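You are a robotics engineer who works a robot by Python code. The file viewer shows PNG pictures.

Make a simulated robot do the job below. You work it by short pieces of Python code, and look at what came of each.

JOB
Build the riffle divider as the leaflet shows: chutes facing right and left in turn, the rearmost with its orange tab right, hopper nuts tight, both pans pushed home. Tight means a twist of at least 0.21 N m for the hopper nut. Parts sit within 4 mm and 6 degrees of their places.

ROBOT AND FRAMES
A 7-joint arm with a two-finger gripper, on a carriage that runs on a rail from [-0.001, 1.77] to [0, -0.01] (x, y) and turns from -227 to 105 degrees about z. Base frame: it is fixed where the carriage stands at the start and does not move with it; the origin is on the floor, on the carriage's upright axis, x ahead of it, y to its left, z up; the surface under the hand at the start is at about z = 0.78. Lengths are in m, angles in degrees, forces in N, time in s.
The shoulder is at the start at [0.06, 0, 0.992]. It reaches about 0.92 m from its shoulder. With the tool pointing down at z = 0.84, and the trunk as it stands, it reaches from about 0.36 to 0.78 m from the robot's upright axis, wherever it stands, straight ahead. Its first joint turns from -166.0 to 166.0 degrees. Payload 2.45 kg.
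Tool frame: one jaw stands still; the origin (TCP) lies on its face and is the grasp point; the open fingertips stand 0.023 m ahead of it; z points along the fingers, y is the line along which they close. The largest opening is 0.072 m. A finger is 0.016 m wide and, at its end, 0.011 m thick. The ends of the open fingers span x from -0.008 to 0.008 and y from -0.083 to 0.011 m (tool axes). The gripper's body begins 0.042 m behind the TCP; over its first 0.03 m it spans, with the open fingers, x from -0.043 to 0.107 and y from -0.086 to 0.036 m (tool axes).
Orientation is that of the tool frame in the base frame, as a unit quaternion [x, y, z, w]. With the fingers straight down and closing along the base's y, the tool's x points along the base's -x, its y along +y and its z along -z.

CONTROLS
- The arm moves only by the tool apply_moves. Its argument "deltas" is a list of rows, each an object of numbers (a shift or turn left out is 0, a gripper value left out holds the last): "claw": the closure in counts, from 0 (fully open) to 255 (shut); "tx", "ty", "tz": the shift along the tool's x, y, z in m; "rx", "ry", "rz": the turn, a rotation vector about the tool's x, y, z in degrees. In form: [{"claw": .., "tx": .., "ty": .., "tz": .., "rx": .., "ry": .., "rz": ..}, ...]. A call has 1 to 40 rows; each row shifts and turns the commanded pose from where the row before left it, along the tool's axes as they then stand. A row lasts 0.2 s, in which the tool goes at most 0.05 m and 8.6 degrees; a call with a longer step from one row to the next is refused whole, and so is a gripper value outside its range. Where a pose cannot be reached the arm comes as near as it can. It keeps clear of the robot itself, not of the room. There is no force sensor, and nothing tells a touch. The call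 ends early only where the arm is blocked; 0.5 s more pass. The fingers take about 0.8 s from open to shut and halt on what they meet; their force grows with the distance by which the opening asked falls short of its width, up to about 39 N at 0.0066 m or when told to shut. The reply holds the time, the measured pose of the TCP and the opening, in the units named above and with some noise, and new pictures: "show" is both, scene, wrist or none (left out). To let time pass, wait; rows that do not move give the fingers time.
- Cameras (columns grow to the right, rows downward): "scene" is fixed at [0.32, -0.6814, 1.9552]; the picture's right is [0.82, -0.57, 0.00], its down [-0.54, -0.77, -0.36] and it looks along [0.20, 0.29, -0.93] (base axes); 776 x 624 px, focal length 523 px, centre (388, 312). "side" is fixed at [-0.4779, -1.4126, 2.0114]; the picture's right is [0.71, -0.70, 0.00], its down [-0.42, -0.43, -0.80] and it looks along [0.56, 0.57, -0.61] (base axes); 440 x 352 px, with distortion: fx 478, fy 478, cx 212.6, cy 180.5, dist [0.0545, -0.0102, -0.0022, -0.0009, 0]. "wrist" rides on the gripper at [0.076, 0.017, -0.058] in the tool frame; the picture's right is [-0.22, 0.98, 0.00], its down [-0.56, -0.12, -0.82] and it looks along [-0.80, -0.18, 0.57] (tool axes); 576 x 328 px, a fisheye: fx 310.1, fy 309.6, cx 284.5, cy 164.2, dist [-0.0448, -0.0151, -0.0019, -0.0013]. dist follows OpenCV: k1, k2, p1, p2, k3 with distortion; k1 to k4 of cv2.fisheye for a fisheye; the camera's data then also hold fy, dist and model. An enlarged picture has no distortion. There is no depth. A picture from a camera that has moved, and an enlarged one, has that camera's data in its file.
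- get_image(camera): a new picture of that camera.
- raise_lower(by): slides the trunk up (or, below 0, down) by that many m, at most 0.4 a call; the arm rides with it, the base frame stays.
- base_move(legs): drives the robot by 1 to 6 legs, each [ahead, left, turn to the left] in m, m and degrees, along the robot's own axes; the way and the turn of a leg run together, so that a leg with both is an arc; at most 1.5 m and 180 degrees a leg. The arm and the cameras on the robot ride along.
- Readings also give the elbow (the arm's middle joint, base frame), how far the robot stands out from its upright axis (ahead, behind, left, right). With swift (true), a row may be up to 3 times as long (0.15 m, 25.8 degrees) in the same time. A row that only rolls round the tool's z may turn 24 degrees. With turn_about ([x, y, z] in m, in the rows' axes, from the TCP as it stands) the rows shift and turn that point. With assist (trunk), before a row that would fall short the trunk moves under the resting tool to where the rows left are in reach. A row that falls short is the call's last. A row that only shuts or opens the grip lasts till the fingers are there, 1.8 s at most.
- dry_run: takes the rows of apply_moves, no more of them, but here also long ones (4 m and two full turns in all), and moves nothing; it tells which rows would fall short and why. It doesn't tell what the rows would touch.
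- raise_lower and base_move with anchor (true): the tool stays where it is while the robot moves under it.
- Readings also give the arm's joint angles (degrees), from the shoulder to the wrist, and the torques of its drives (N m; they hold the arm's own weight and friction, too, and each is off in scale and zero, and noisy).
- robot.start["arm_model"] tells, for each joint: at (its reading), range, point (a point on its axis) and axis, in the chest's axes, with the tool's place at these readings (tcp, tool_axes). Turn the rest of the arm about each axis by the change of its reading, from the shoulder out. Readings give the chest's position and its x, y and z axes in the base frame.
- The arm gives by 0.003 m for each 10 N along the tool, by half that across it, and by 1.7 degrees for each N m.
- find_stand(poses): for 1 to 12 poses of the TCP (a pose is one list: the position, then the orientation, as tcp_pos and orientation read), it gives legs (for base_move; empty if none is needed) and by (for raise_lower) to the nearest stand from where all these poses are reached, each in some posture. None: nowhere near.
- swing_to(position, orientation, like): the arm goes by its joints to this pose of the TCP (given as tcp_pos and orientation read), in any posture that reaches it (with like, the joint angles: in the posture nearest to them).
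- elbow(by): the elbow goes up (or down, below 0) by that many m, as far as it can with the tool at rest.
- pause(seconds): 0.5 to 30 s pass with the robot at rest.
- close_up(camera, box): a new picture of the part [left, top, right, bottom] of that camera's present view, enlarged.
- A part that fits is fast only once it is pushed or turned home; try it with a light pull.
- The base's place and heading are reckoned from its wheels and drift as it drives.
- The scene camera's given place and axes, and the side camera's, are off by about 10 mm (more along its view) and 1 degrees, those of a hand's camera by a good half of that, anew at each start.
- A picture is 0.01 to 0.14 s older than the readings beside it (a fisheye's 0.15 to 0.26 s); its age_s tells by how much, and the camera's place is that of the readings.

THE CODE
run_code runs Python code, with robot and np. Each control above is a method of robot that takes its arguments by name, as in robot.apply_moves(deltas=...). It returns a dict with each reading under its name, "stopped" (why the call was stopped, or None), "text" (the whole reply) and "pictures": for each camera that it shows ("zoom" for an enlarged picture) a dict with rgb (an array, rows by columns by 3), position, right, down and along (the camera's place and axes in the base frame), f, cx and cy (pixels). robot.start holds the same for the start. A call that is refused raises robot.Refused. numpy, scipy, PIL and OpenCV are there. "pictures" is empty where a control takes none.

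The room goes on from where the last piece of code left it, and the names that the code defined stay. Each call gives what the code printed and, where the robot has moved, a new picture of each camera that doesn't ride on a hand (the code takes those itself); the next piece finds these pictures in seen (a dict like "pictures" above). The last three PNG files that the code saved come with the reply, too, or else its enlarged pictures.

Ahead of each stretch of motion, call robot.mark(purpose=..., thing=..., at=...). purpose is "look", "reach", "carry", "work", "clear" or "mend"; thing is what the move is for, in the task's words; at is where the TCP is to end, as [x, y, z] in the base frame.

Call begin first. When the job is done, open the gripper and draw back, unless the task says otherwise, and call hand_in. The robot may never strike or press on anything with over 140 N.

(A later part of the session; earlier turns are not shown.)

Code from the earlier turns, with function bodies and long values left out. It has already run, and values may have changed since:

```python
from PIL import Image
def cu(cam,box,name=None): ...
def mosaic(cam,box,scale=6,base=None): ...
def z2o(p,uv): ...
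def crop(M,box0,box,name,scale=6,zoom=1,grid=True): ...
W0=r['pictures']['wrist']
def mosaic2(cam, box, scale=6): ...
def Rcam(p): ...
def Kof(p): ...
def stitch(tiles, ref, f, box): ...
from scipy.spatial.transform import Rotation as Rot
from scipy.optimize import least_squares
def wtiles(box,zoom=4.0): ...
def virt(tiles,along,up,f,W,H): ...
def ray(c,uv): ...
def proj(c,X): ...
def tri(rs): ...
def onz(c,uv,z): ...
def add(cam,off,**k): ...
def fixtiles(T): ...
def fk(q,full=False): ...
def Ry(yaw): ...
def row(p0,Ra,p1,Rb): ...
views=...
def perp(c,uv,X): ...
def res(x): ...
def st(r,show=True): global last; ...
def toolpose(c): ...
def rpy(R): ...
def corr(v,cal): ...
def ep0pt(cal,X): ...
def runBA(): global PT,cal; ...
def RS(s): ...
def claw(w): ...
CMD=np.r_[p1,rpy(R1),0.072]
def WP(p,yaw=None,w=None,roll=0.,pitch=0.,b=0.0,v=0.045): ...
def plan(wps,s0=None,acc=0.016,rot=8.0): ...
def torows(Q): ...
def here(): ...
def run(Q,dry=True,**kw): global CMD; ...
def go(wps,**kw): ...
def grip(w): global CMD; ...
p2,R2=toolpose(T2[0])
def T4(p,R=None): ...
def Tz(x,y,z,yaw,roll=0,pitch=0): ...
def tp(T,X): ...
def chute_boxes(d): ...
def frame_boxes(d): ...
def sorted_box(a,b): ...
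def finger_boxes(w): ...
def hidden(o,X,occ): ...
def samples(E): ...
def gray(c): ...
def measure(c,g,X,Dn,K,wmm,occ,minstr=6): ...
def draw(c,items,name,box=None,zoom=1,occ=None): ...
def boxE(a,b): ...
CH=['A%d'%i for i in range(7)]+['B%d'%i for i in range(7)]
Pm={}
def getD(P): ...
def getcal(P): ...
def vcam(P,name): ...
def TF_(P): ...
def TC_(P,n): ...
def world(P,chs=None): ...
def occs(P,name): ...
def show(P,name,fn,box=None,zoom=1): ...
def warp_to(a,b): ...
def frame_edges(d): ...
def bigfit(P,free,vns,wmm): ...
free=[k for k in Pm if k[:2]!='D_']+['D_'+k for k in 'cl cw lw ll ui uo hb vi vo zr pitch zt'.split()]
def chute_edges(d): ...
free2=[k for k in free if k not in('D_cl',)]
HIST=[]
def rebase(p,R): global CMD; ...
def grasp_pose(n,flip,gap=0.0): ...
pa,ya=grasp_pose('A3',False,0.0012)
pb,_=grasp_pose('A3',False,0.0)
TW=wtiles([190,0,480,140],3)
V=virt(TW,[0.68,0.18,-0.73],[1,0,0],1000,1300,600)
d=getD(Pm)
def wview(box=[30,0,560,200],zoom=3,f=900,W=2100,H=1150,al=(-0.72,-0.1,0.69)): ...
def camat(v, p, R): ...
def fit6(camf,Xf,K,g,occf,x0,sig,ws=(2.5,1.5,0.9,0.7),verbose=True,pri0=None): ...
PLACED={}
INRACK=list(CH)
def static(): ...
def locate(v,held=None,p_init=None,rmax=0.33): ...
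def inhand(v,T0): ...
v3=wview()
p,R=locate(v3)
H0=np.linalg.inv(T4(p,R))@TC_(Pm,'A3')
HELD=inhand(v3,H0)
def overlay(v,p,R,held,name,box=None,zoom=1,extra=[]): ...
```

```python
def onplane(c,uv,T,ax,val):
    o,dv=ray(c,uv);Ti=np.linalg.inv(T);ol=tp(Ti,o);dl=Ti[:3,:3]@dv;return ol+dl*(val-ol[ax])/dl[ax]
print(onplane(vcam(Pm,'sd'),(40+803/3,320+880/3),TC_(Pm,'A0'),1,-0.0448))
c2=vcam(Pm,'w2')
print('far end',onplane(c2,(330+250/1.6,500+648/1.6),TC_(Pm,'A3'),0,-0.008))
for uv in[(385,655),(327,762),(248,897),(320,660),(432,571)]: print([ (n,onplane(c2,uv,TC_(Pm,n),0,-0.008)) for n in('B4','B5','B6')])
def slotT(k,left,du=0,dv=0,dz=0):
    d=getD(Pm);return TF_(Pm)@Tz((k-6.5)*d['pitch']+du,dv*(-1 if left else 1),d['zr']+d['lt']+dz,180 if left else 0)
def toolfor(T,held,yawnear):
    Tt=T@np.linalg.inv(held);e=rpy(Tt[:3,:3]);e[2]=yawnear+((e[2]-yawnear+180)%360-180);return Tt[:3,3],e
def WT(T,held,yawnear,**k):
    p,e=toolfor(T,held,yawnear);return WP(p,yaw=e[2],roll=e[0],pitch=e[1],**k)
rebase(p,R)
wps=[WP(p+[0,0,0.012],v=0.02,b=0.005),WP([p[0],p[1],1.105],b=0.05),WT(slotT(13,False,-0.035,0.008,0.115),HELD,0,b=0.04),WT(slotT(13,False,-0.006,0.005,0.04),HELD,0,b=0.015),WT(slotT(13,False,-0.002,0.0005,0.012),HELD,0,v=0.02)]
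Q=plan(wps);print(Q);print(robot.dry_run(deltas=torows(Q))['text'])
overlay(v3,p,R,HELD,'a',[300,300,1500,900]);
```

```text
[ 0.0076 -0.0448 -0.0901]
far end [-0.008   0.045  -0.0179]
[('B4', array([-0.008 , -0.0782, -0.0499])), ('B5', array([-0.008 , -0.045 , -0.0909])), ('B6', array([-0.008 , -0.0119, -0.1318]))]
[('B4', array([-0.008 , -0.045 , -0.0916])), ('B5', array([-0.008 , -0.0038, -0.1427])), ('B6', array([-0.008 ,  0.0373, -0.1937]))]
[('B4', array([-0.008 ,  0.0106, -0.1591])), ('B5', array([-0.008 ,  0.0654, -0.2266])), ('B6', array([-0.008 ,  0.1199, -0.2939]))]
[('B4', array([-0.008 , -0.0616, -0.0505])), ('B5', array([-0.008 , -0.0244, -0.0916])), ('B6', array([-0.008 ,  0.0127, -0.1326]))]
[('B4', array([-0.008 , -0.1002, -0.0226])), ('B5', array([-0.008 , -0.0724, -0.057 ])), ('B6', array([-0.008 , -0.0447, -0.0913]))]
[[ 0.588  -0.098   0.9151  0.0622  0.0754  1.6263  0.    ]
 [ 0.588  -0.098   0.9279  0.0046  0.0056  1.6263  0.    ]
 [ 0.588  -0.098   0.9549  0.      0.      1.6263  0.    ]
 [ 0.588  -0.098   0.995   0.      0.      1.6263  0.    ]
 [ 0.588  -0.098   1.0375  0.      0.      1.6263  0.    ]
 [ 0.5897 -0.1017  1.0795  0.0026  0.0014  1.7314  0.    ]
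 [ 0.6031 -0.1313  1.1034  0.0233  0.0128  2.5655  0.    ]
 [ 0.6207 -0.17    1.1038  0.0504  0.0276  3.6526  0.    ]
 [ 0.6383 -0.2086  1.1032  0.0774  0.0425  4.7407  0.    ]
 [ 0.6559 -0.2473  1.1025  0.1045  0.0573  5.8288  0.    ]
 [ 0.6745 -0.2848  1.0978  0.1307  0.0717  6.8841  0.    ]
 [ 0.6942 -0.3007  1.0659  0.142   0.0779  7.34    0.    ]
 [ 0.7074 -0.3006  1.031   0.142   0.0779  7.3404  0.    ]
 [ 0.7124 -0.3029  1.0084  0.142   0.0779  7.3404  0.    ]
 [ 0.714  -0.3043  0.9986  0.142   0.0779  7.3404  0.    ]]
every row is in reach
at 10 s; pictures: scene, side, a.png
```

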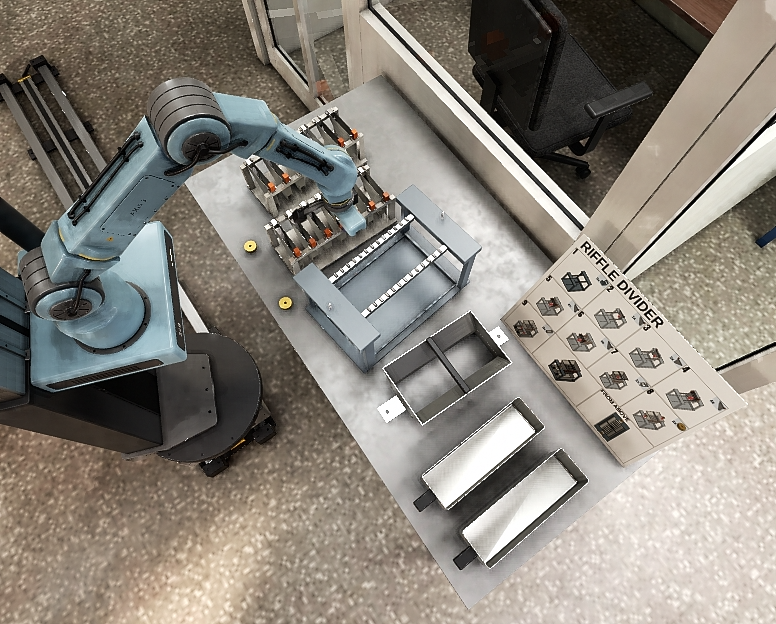

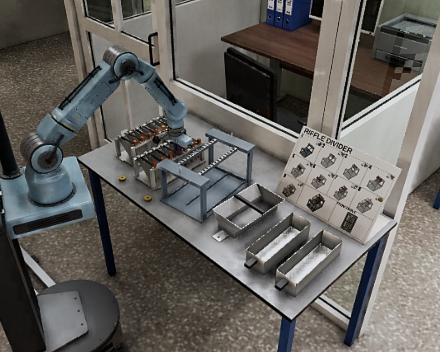

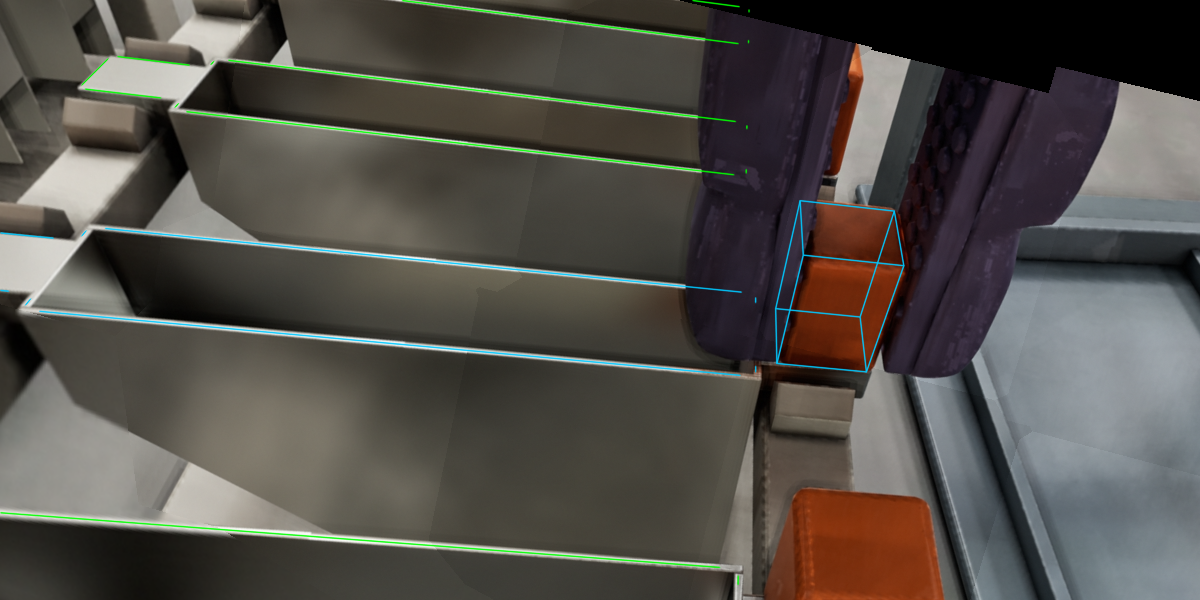

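```python
def wall_edges(s):
    u=s*0.008
    return [([u,-0.0448,-0.006],[u,-0.0448,-0.04],'s',8),([u,0.0448,-0.003],[u,0.0448,-0.015],'s',4),([u,0.042,-0.021],[u,0.01,-0.055],'s',6)]
def inhand(v,T0,ws=(2.5,1.5,0.9,0.7)):
    d=getD(Pm);c=camat(v,np.zeros(3),np.eye(3));s=np.sign(tp(np.linalg.inv(T0),c['position'])[0])
    X,Dn,K=samples(chute_edges(d)+wall_edges(s));piv=np.array([0,-0.053,0.01])
    def TT(x):
        R=Rot.from_rotvec(x[3:]).as_matrix()@T0[:3,:3];return T4(tp(T0,piv)+x[:3]-R@piv,R)
    x,sd=fit6(lambda x:c,lambda x:(tp(TT(x),X),Dn@TT(x)[:3,:3].T),K,gray(v['cam']),lambda x:[(np.eye(4),finger_boxes(v['wd'])),(TT(x),chute_boxes(d)[-1:])],np.zeros(6),np.array([.001,.001,.0007,.01,.005,.01]),ws=ws)
    print('   in hand shift mm',(x[:3]*1000).round(2),'deg',np.degrees(x[3:]).round(2),'pos',TT(x)[:3,3]);return TT(x)
HELD=inhand(v3,HELD)
wps=[WP(p+[0,0,0.012],v=0.02,b=0.005),WP([p[0],p[1],1.105],b=0.05),WT(slotT(13,False,-0.035,0.008,0.115),HELD,0,b=0.04),WT(slotT(13,False,-0.006,0.005,0.04),HELD,0,b=0.015),WT(slotT(13,False,-0.002,0.0005,0.014),HELD,0,v=0.02)]
robot.mark(purpose='carry',thing='chute 1 (rearmost, tab right)',at=[float(a) for a in toolfor(slotT(13,False),HELD,0)[0]])
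go(wps)
v4=wview();HELD=inhand(v4,HELD);p,R=locate(v4,HELD)
def relslot(p,R,k,left):
    Tr=np.linalg.inv(slotT(k,False))@T4(p,R)@HELD@(Tz(0,0,0,180) if left else np.eye(4))
    print('   vs slot mm',(Tr[:3,3]*1000).round(2),'deg',Rot.from_matrix(Tr[:3,:3]).as_euler('xyz',degrees=True).round(2));return Tr
relslot(p,R,13,False)
overlay(v4,p,R,HELD,'a',[50,250,1600,1150]);
```

```text
fit n 55 med 0.28 sd [0.33 0.18 0.34 4.15 3.57 4.07]
   in hand shift mm [ 0.18 -0.29 -0.19] deg [-0.02 -0.16 -0.02] pos [-0.0001  0.0469  0.0269]
t 13.3 p [0.7152, -0.3048, 1.0024] rpy [-0.12 -0.11  7.22] w 0.0121 stop None 
  q [2.5, 67.7, 1.2, 36.5, -27.9, 90.2, -56.2] tau [-0.17, -32.44, 0.35, -5.87, -0.05, -0.1, -0.05] chest [0.0007, -0.0082, 1.1077]
  rows 14 cam-pose [ 0.714  -0.3045  1.0003] err mm [-0.17 -0.57 -0.14] deg [-0.33 -0.25  0.03]
   fit n 54 med 0.43 sd [0.33 0.19 0.34 4.26 3.1  4.22]
   in hand shift mm [0.02 0.2  0.13] deg [-0.06 -0.11  0.01] pos [-0.0001  0.0471  0.027 ]
   fit n 38 med 0.22 sd [0.19 0.17 0.21 2.07 2.28 1.62]
   vis [ 0.7145 -0.3029  1.0036] [-0.16  0.02  7.36] | cam-vis [-0.55 -1.65 -3.31] [-0.07  0.01 -0.02] read-vis [ 0.65 -1.92 -1.23] [ 0.06 -0.12 -0.14] cmd-vis [-0.37 -1.08 -3.17] [ 0.26  0.26 -0.04]
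   vs slot mm [-1.42  1.6  16.86] deg [-0.23 -0.33  0.04]
at 13 s; pictures: scene, side, a.png
```

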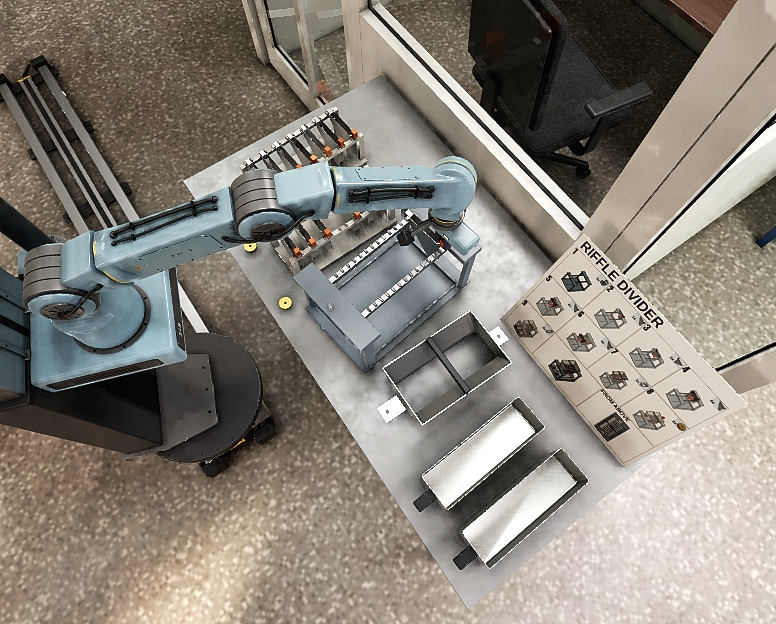

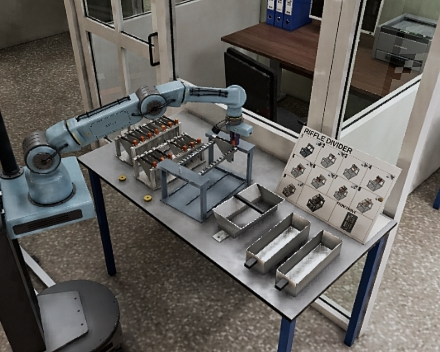

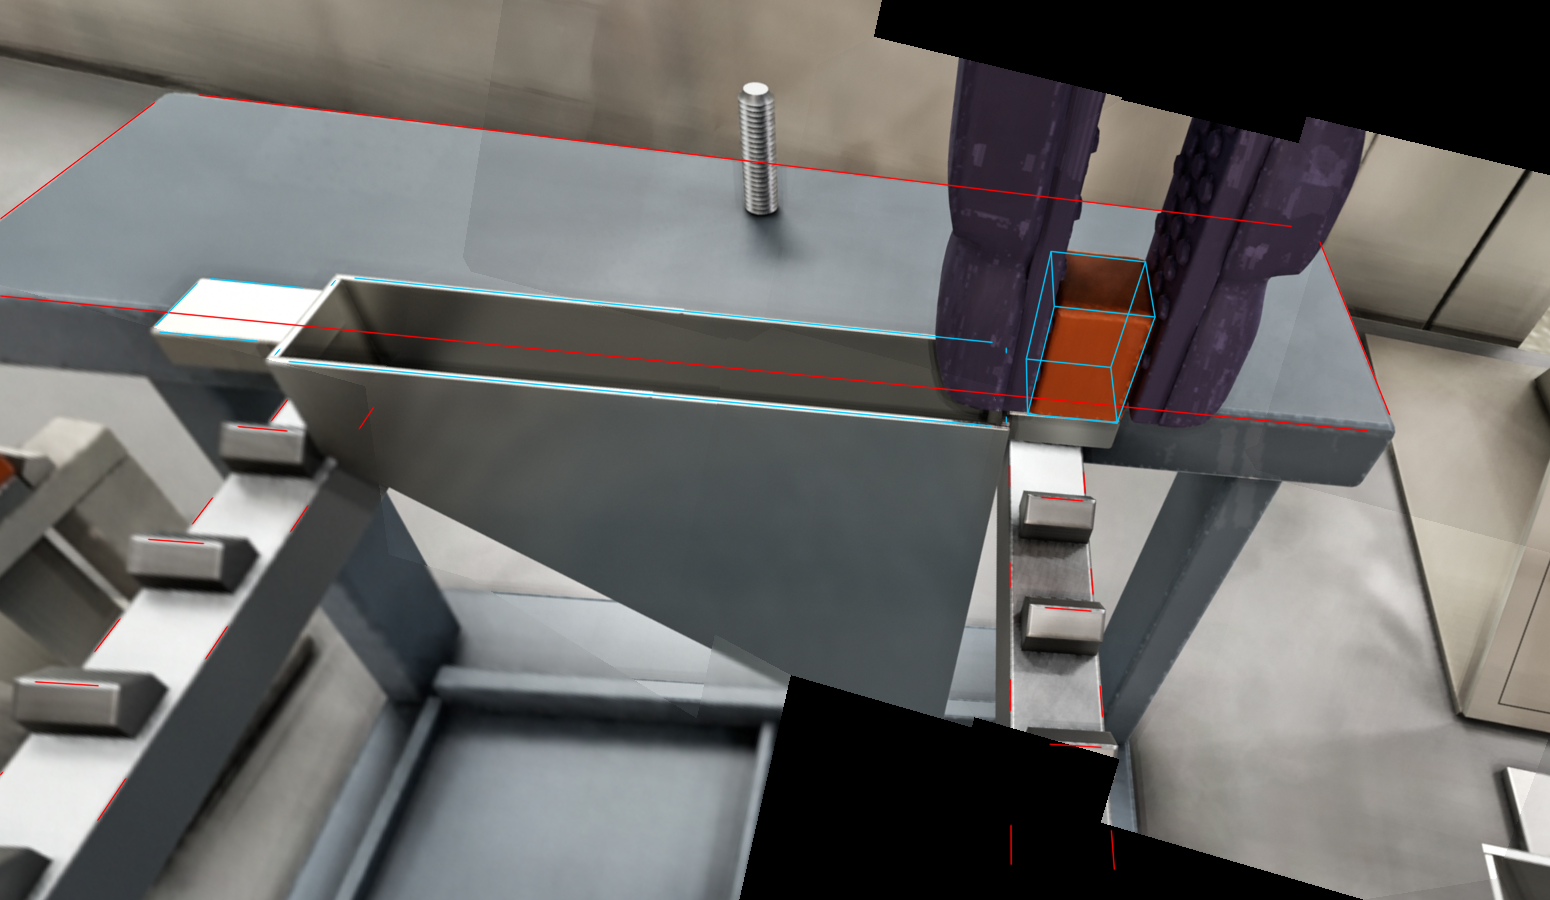

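```python
c4=camat(v4,p,R);TFm=TF_(Pm);d=getD(Pm)
def zoomat(cam,X,half,c):
    pass
def tooth_edges(d,k,s):
    u=(k-6)*d['pitch'];pr=[(-d['ttw'],d['zr']),(-d['ttw'],d['zs']),(-d['tt'],d['zt']),(d['tt'],d['zt']),(d['ttw'],d['zs']),(d['ttw'],d['zr'])]
    E=[([u+a,s*d['tv0'],z],[u+a,s*d['tv1'],z],'s',2) for a,z in pr]
    for v in(d['tv0'],d['tv1']): E+=[([u+a[0],s*v,a[1]],[u+b[0],s*v,b[1]],'s',1) for a,b in zip(pr[:-1],pr[1:])]
    return E
# profile of the left teeth from their inner end faces
for uv in [(137,735),(166,691),(148,675),(131,678),(111,709),(114,736)]: print(onplane(c4,(uv[0]+50,uv[1]+250),TFm,1,d['vi'])*1000)
T=[cu('wrist',[390,20,460,90]),cu('wrist',[360,0,440,80])]
Vz=virt(T,tp(TFm,[4.5*d['pitch'],0.052,-0.003])-T[0]['position'],[0,0,1],3000,1000,900)
vz=dict(v4);vz['cam']=Vz;cz=camat(vz,p,R)
dd=dict(d);dd.update(tt=0.0006,tv0=d['vi'],tv1=d['vo'])
Image.fromarray(Vz['rgb']).save('b.png')
draw(cz,[(TFm,sum([tooth_edges(dd,k,1) for k in(9,10,11,12)],[]),(255,0,0))],'a');
```

```text
[64.8515 46.5442 -4.8784]
[69.4781 46.5442 -4.7449]
[69.4879 46.5442 -0.8794]
[68.3113 46.5442  0.9886]
[65.2248 46.5442  0.717 ]
[63.6204 46.5442 -1.9991]
at 13 s; pictures: b.png, a.png
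```

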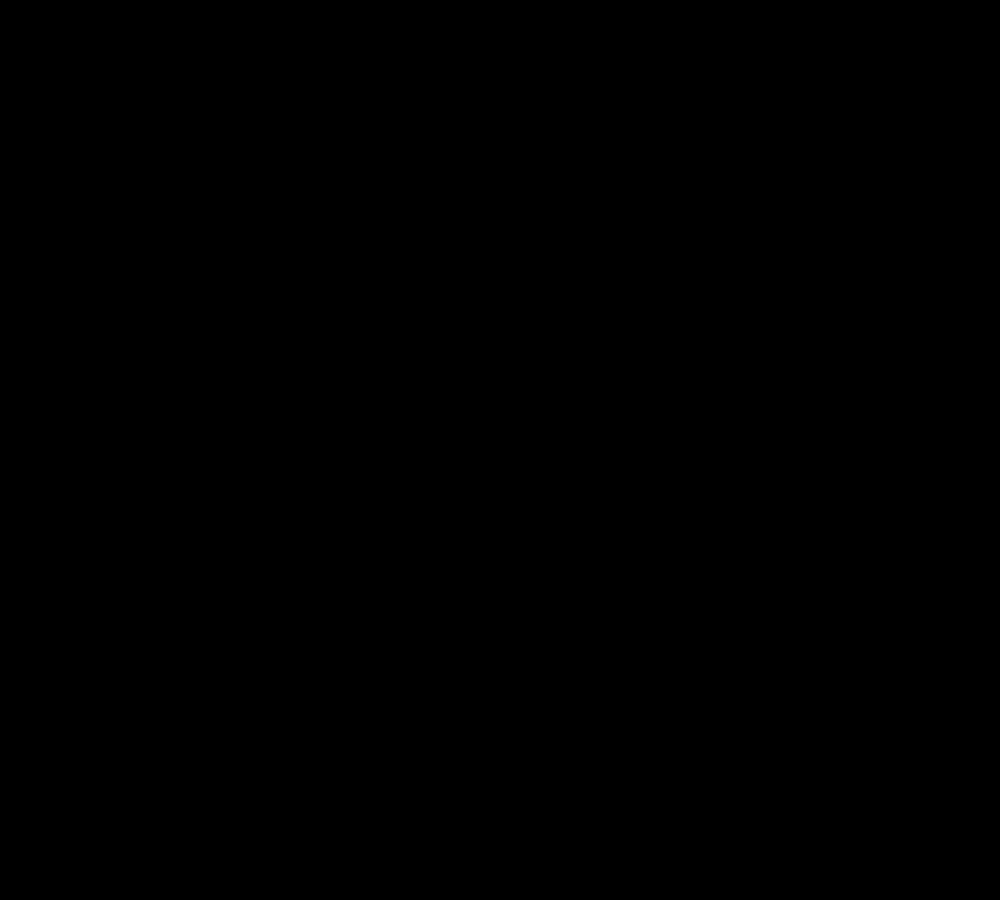

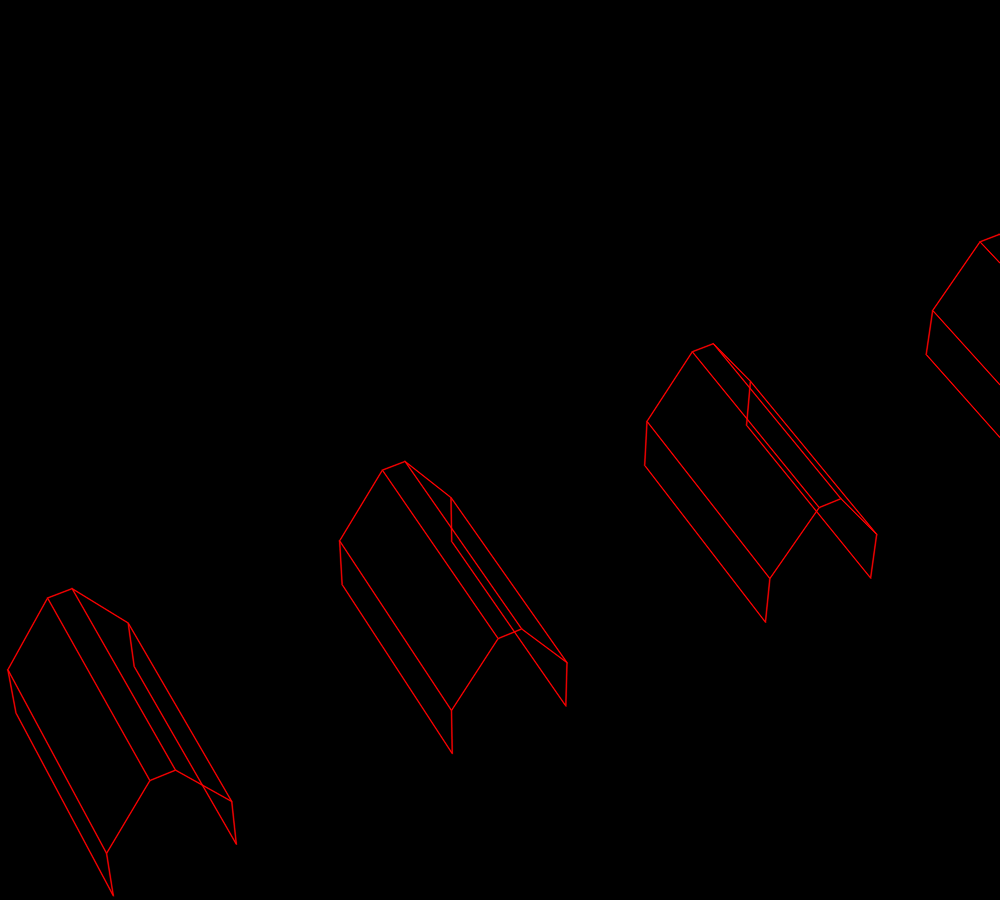

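```python
def fishpx(c,X):
    q=(np.array(X)-c['position'])@np.linalg.inv(Rcam(c));th=np.arctan2(np.hypot(q[0],q[1]),q[2]);k=W0['dist']
    td=th*(1+k[0]*th**2+k[1]*th**4+k[2]*th**6+k[3]*th**8);r=np.hypot(q[0],q[1])+1e-12
    return np.array([284.5+310.1*td*q[0]/r,164.2+309.6*td*q[1]/r])
def wzoom(X,p,R,half=40,f=None,up=(0,0,1),N=1000,n=1):
    c=robot.get_image(camera='wrist')['pictures']['wrist'];pc,Rc=toolpose(c)
    v=dict(cam=c,kind='w',p=pc,R=Rc,ep=1,wd=last['grip_width']);cc=camat(v,p,R);u=fishpx(cc,X)
    T=[];h=half/n
    for i in range(n):
        for j in range(n):
            x=u[0]-half+h*(2*i+1);y=u[1]-half+h*(2*j+1);hh=h*1.1
            x=np.clip(x,hh,576-hh);y=np.clip(y,hh,328-hh)
            T.append(cu('wrist',[float(x-hh),float(y-hh),float(x+hh),float(y+hh)]))
    al=Rcam(c).T@(Rcam(cc)@(np.array(X)-cc['position']))
    v['cam']=virt(T,al,up,f or 310*N/(2*half),N,N);return v
vz=wzoom(tp(TFm,[4.5*d['pitch'],0.052,-0.003]),p,R,40,n=2);cz=camat(vz,p,R)
Image.fromarray(vz['cam']['rgb']).save('b.png')
draw(cz,[(TFm,sum([tooth_edges(dd,k,1) for k in(9,10,11,12)],[]),(255,0,0))],'a');
```

```text
at 13 s; pictures: b.png, a.png
```

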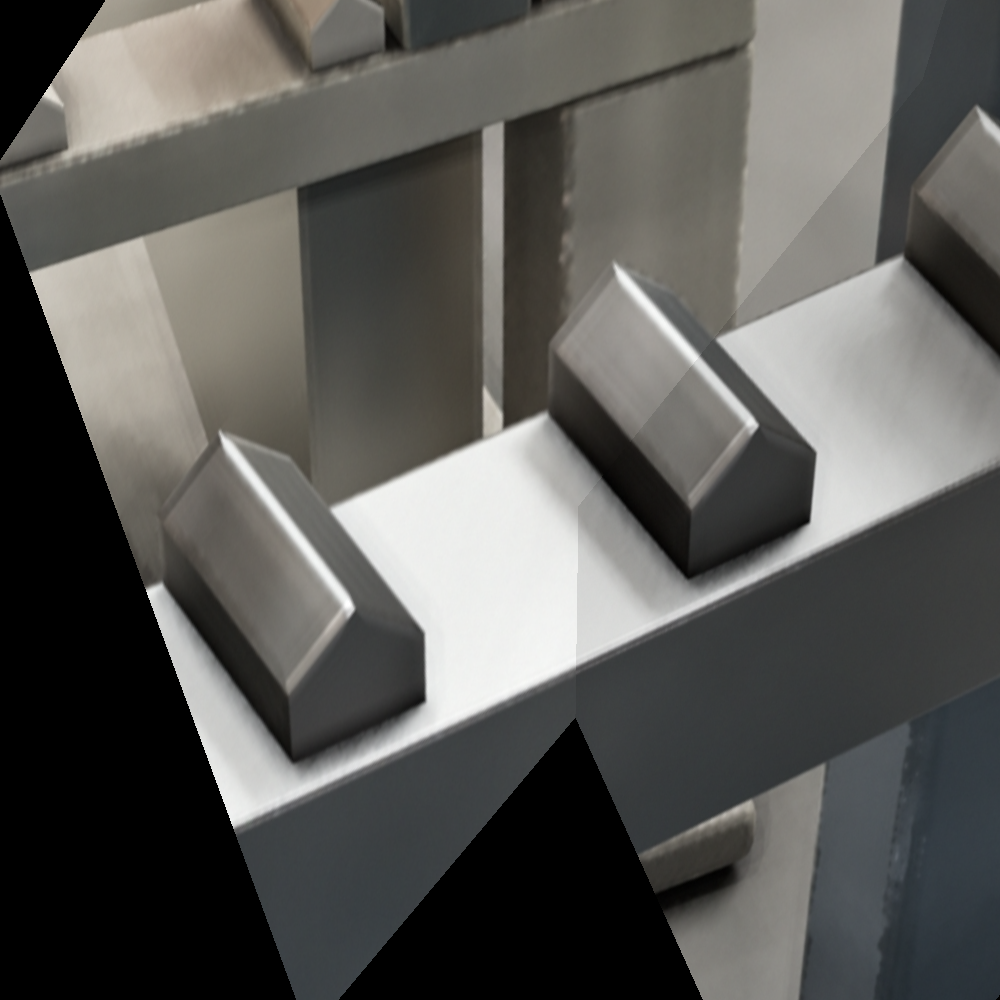

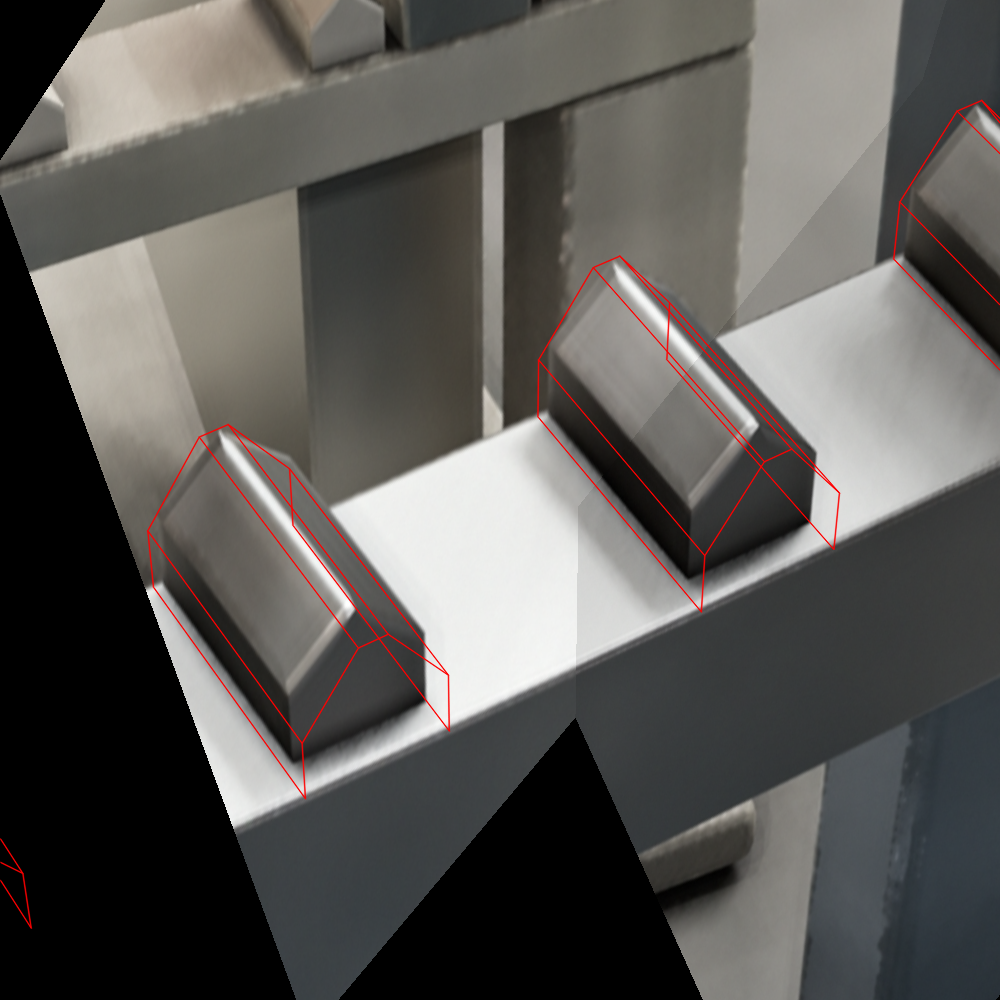

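```python
Pm.update(D_ttw=0.00275,D_zs=-0.0032,D_tv0=0.048,D_tv1=0.0582)
rebase(p,R)
go([WT(slotT(13,False,0,0,0.010),HELD,0,b=0.003,v=0.012),WT(slotT(13,False,0,0,-0.0002),HELD,0,v=0.01)])
v5=wview();HELD=inhand(v5,HELD);p,R=locate(v5,HELD,p_init=v5['read']+(v4['pv']-v4['read']));relslot(p,R,13,False)
overlay(v5,p,R,HELD,'a',[50,250,1600,1150]);
```

```text
t 14.1 p [0.7163, -0.3058, 0.9878] rpy [0.   0.   7.34] w 0.0121 stop None 
  q [2.6, 69.5, 1.2, 35.0, -27.7, 90.1, -56.3] tau [-0.31, -27.5, 0.51, -4.24, 0.0, 0.12, -0.06] chest [0.0003, -0.0081, 1.1079]
  rows 2 cam-pose [ 0.7155 -0.3068  0.9855] err mm [-0.83 -2.43 -0.83] deg [ 0.02 -0.32 -0.03]
   fit n 51 med 0.32 sd [0.34 0.18 0.35 4.2  2.92 4.11]
   in hand shift mm [-0.   -0.04 -0.02] deg [-0.04 -0.08 -0.05] pos [-0.0001  0.0471  0.0269]
   fit n 37 med 0.33 sd [0.16 0.16 0.22 2.13 2.36 1.66]
   vis [ 0.7169 -0.3046  0.989 ] [0.   0.14 7.31] | cam-vis [-1.43 -2.18 -3.49] [ 0.05 -0.1  -0.01] read-vis [-0.6  -1.18 -1.24] [ 0.01 -0.14  0.03] cmd-vis [-0.61  0.25 -2.66] [0.03 0.22 0.02]
   vs slot mm [ 0.66 -0.38  2.47] deg [-0.02 -0.29  0.03]
at 14 s; pictures: scene, side, a.png
```

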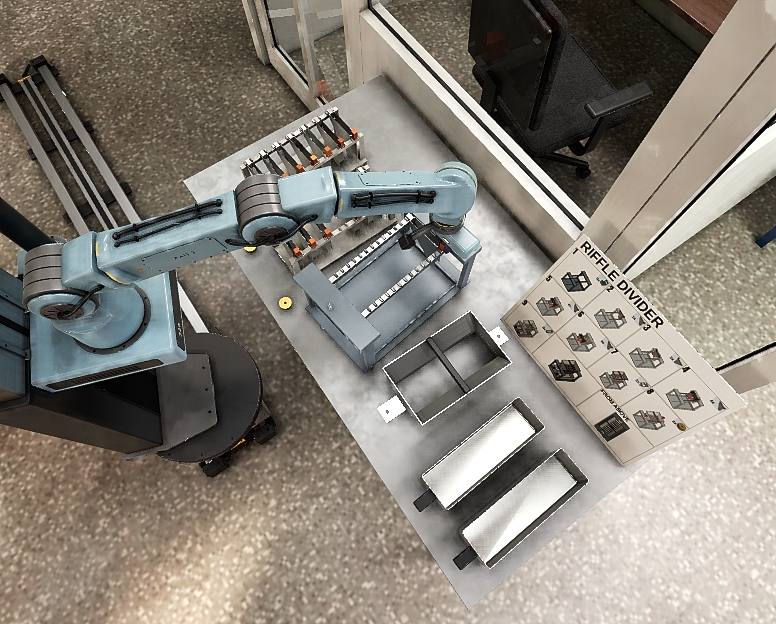

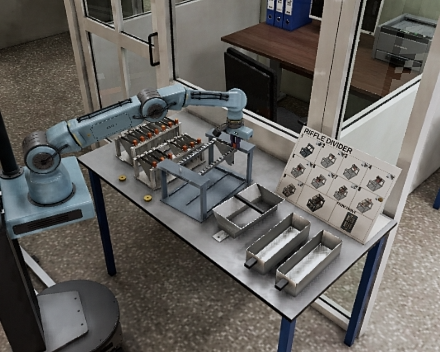

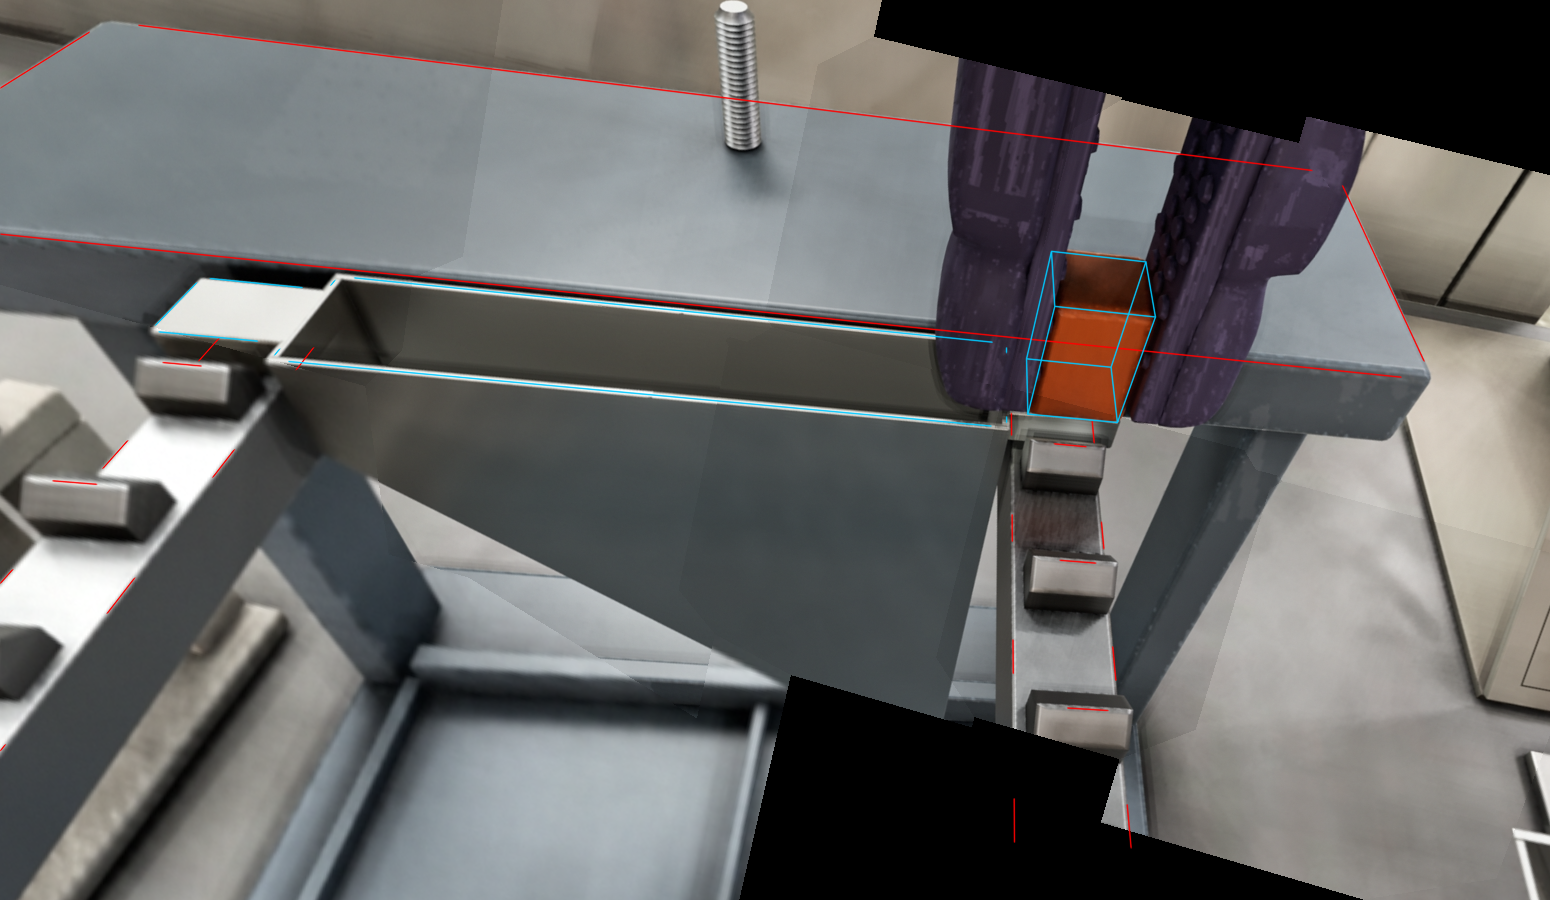

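```python
d=getD(Pm);Tc=T4(p,R)@HELD
ims=[]
for sv in(1,-1):
    vz=wzoom(tp(Tc,[-0.006,sv*0.049,-0.004]),p,R,22,n=1,N=750);cz=camat(vz,p,R)
    dd=dict(d);dd['tt']=0
    it=[(TFm,tooth_edges(dd,12,sv)+boxE([0.09,sv*d['vi'],d['zr']-0.008],[d['ui'],sv*d['vo'],d['zr']]),(255,0,0)),(Tc,boxE([-0.005,sv*0.0448,-0.006],[0.005,sv*0.0595,0]),(0,200,255))]
    ims.append(np.vstack([vz['cam']['rgb'],draw(cz,it,None)]))
Image.fromarray(np.hstack(ims)).save('a.png')
pz=cu('scene',[385,195,485,275],'b')
```

```text
at 14 s; pictures: a.png, b.png
```

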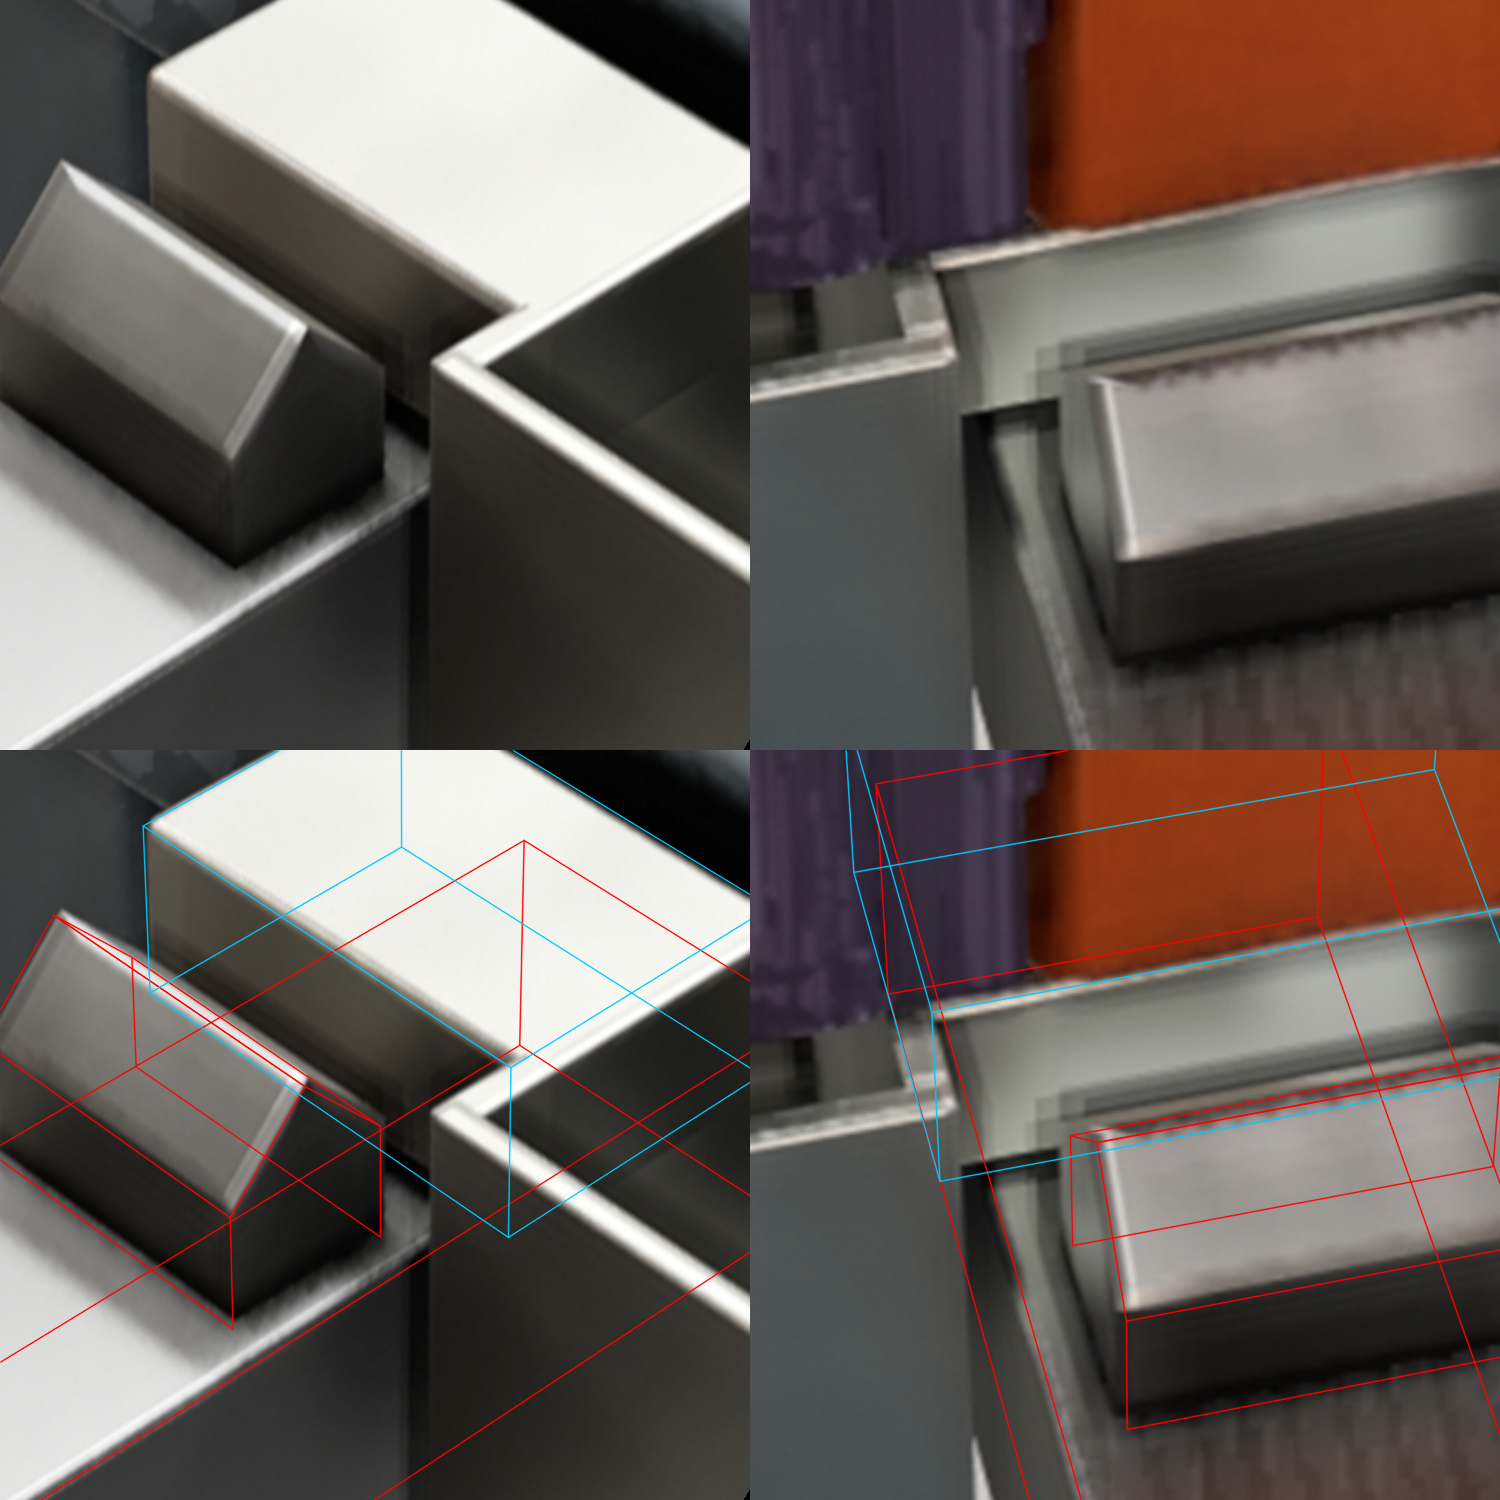

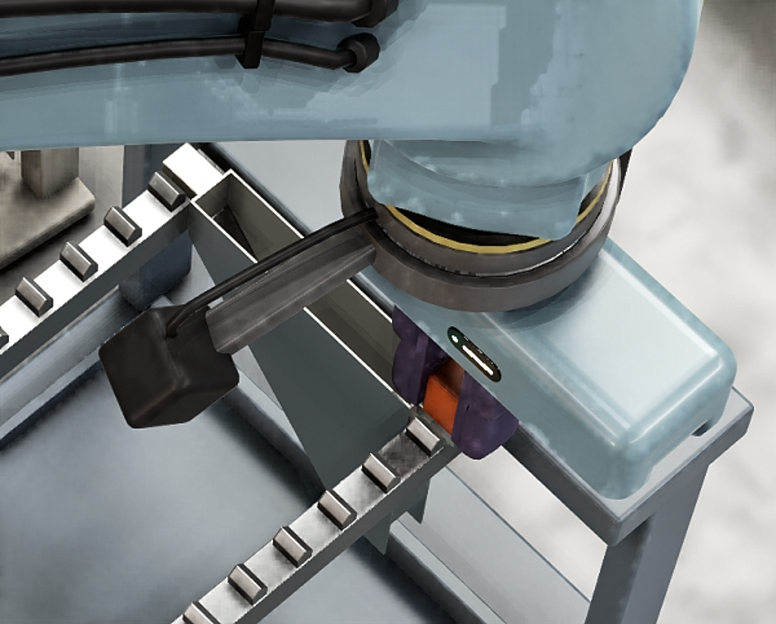

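```python
robot.mark(purpose='clear',thing='chute 1',at=[float(p[0]),float(p[1]),float(p[2]+0.03)])
grip(0.024)
v6=wview();p,R=locate(v6,HELD,p_init=v6['read']+(v5['pv']-v5['read']))
HELD=inhand(v6,np.linalg.inv(T4(p,R))@slotT(13,False,0.0006,0,0.0015));relslot(p,R,13,False)
Tc=T4(p,R)@HELD;ims=[]
for sv in(1,-1):
    vz=wzoom(tp(Tc,[-0.006,sv*0.049,-0.004]),p,R,22,n=1,N=750);ims.append(vz['cam']['rgb'])
Image.fromarray(np.hstack(ims)).save('a.png')
```

```text
t 14.7 p [0.7166, -0.3073, 0.9833] rpy [0.48 0.31 7.34] w 0.0243 stop None 
  q [2.6, 70.1, 1.2, 34.0, -28.0, 91.0, -56.7] tau [-0.01, -29.3, 0.53, -5.17, -0.03, -0.05, -0.1] chest [0.0004, -0.0081, 1.1077]
   fit n 34 med 0.26 sd [0.19 0.14 0.25 2.22 2.28 1.79]
   vis [ 0.717  -0.3045  0.985 ] [0.35 0.45 7.35] | cam-vis [-0.18 -1.69 -2.12] [ 0.04 -0.02 -0.07] read-vis [-0.4  -2.76 -1.74] [ 0.15 -0.12 -0.01] cmd-vis [-0.7   0.16  1.34] [-0.27 -0.13 -0.02]
   fit n 49 med 0.28 sd [0.35 0.18 0.35 4.16 2.93 4.26]
   in hand shift mm [-0.03 -0.75  0.02] deg [ 0.1  -0.05  0.06] pos [-0.0002  0.0465  0.0243]
   vs slot mm [ 0.7  -0.76  1.38] deg [-0.1  -0.05 -0.06]
at 15 s; pictures: scene, side, a.png
```

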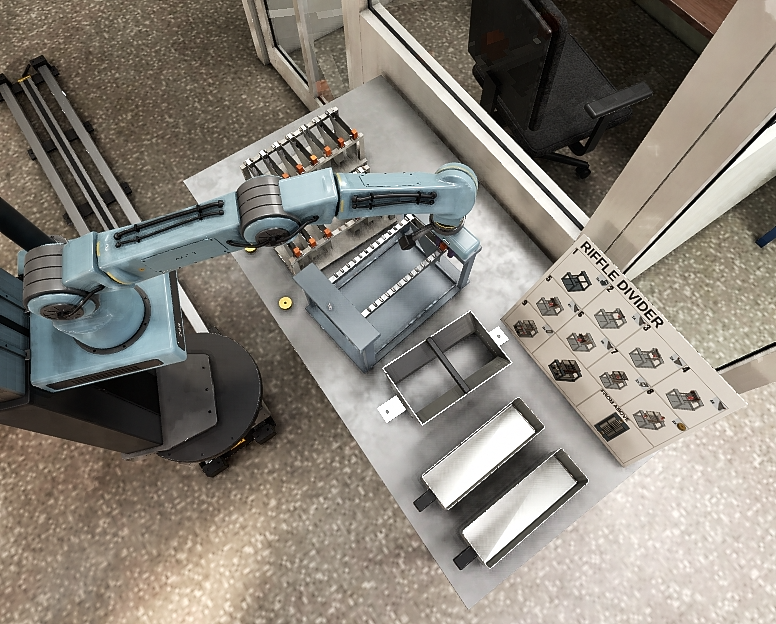

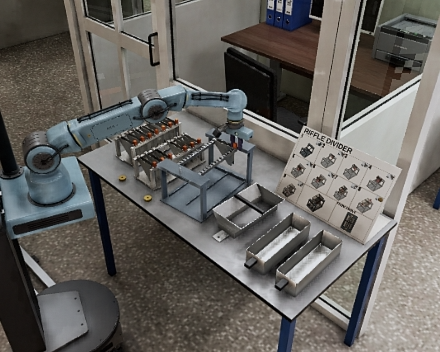

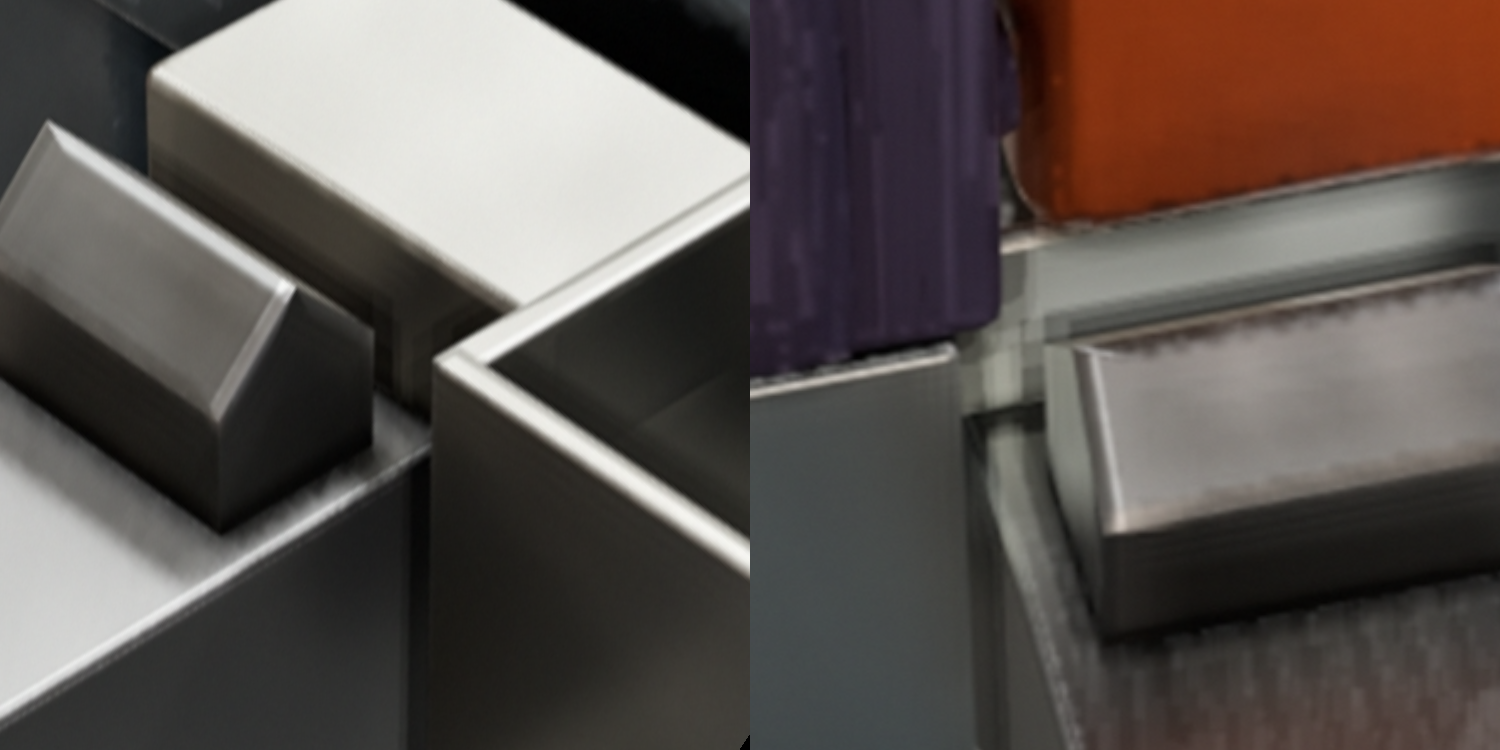

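```python
PLACED[13]=T4(p,R)@HELD
Pm['D_lt']=0.0062
GZ=0.0045+0.023
def grasp_pose(n,flip,gap=0.0,dz=0.0):
    d=getD(Pm);T=TC_(Pm,n)
    v=(-d['t1']-gap) if flip else (-d['t0']+gap)
    return tp(T,[0,v,GZ+dz]),Pm[n+'a']-(180 if flip else 0)
def reach_chute(n,flip,label,execute=True):
    p=CMD[:3].copy();R=RS(CMD)
    ph,y=grasp_pose(n,flip,0.004,0.012);pu,_=grasp_pose(n,flip,0.008,0.06)
    top=pu.copy();top[2]=1.03
    away=R@[0,0.002,0]
    wps=[WP(p+away+[0,0,0.008],v=0.015,b=0.003),WP([p[0]+away[0],p[1]+away[1],1.045],b=0.025),WP(top,yaw=y,b=0.06,w=0.024),WP(pu,b=0.02),WP(ph,v=0.025)]
    robot.mark(purpose='reach',thing=label,at=[float(a) for a in grasp_pose(n,flip)[0]])
    go(wps)
    v=wview();pp,RR=locate(v);rebase(pp,RR)
    print('   vs grasp mm',((pp-grasp_pose(n,flip)[0])*1000).round(2),'yaw',round(CMD[5]-y,2))
    return v,pp,RR
rebase(p,R)
v7,p,R=reach_chute('B6',False,'chute 2')
overlay(v7,p,R,None,'a',[50,250,1600,1150],0.7);
```

```text
t 18.1 p [0.7539, 0.1063, 0.9254] rpy [-0.47 -0.21  4.24] w 0.0243 stop None 
  q [-31.4, 71.4, 0.5, 41.9, -23.2, 78.7, -15.1] tau [0.22, -30.93, 0.34, -5.84, -0.09, 0.06, -0.07] chest [0.0005, -0.0081, 1.1077]
  rows 15 cam-pose [0.7526 0.1065 0.9244] err mm [-1.28 -2.44 -3.03] deg [-0.31 -0.2  -0.15]
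   fit n 86 med 0.27 sd [0.1  0.17 0.1  1.64 2.06 0.95]
   vis [0.7524 0.1066 0.9271] [-0.38 -0.19  4.3 ] | cam-vis [ 0.19 -0.17 -2.69] [ 0.05  0.01 -0.1 ] read-vis [ 1.46 -0.34 -1.72] [-0.09 -0.03 -0.05] cmd-vis [1.47 2.27 0.33] [0.36 0.21 0.05]
   vs grasp mm [-1.77  1.72 11.67] yaw -0.05
at 18 s; pictures: scene, side, a.png
```

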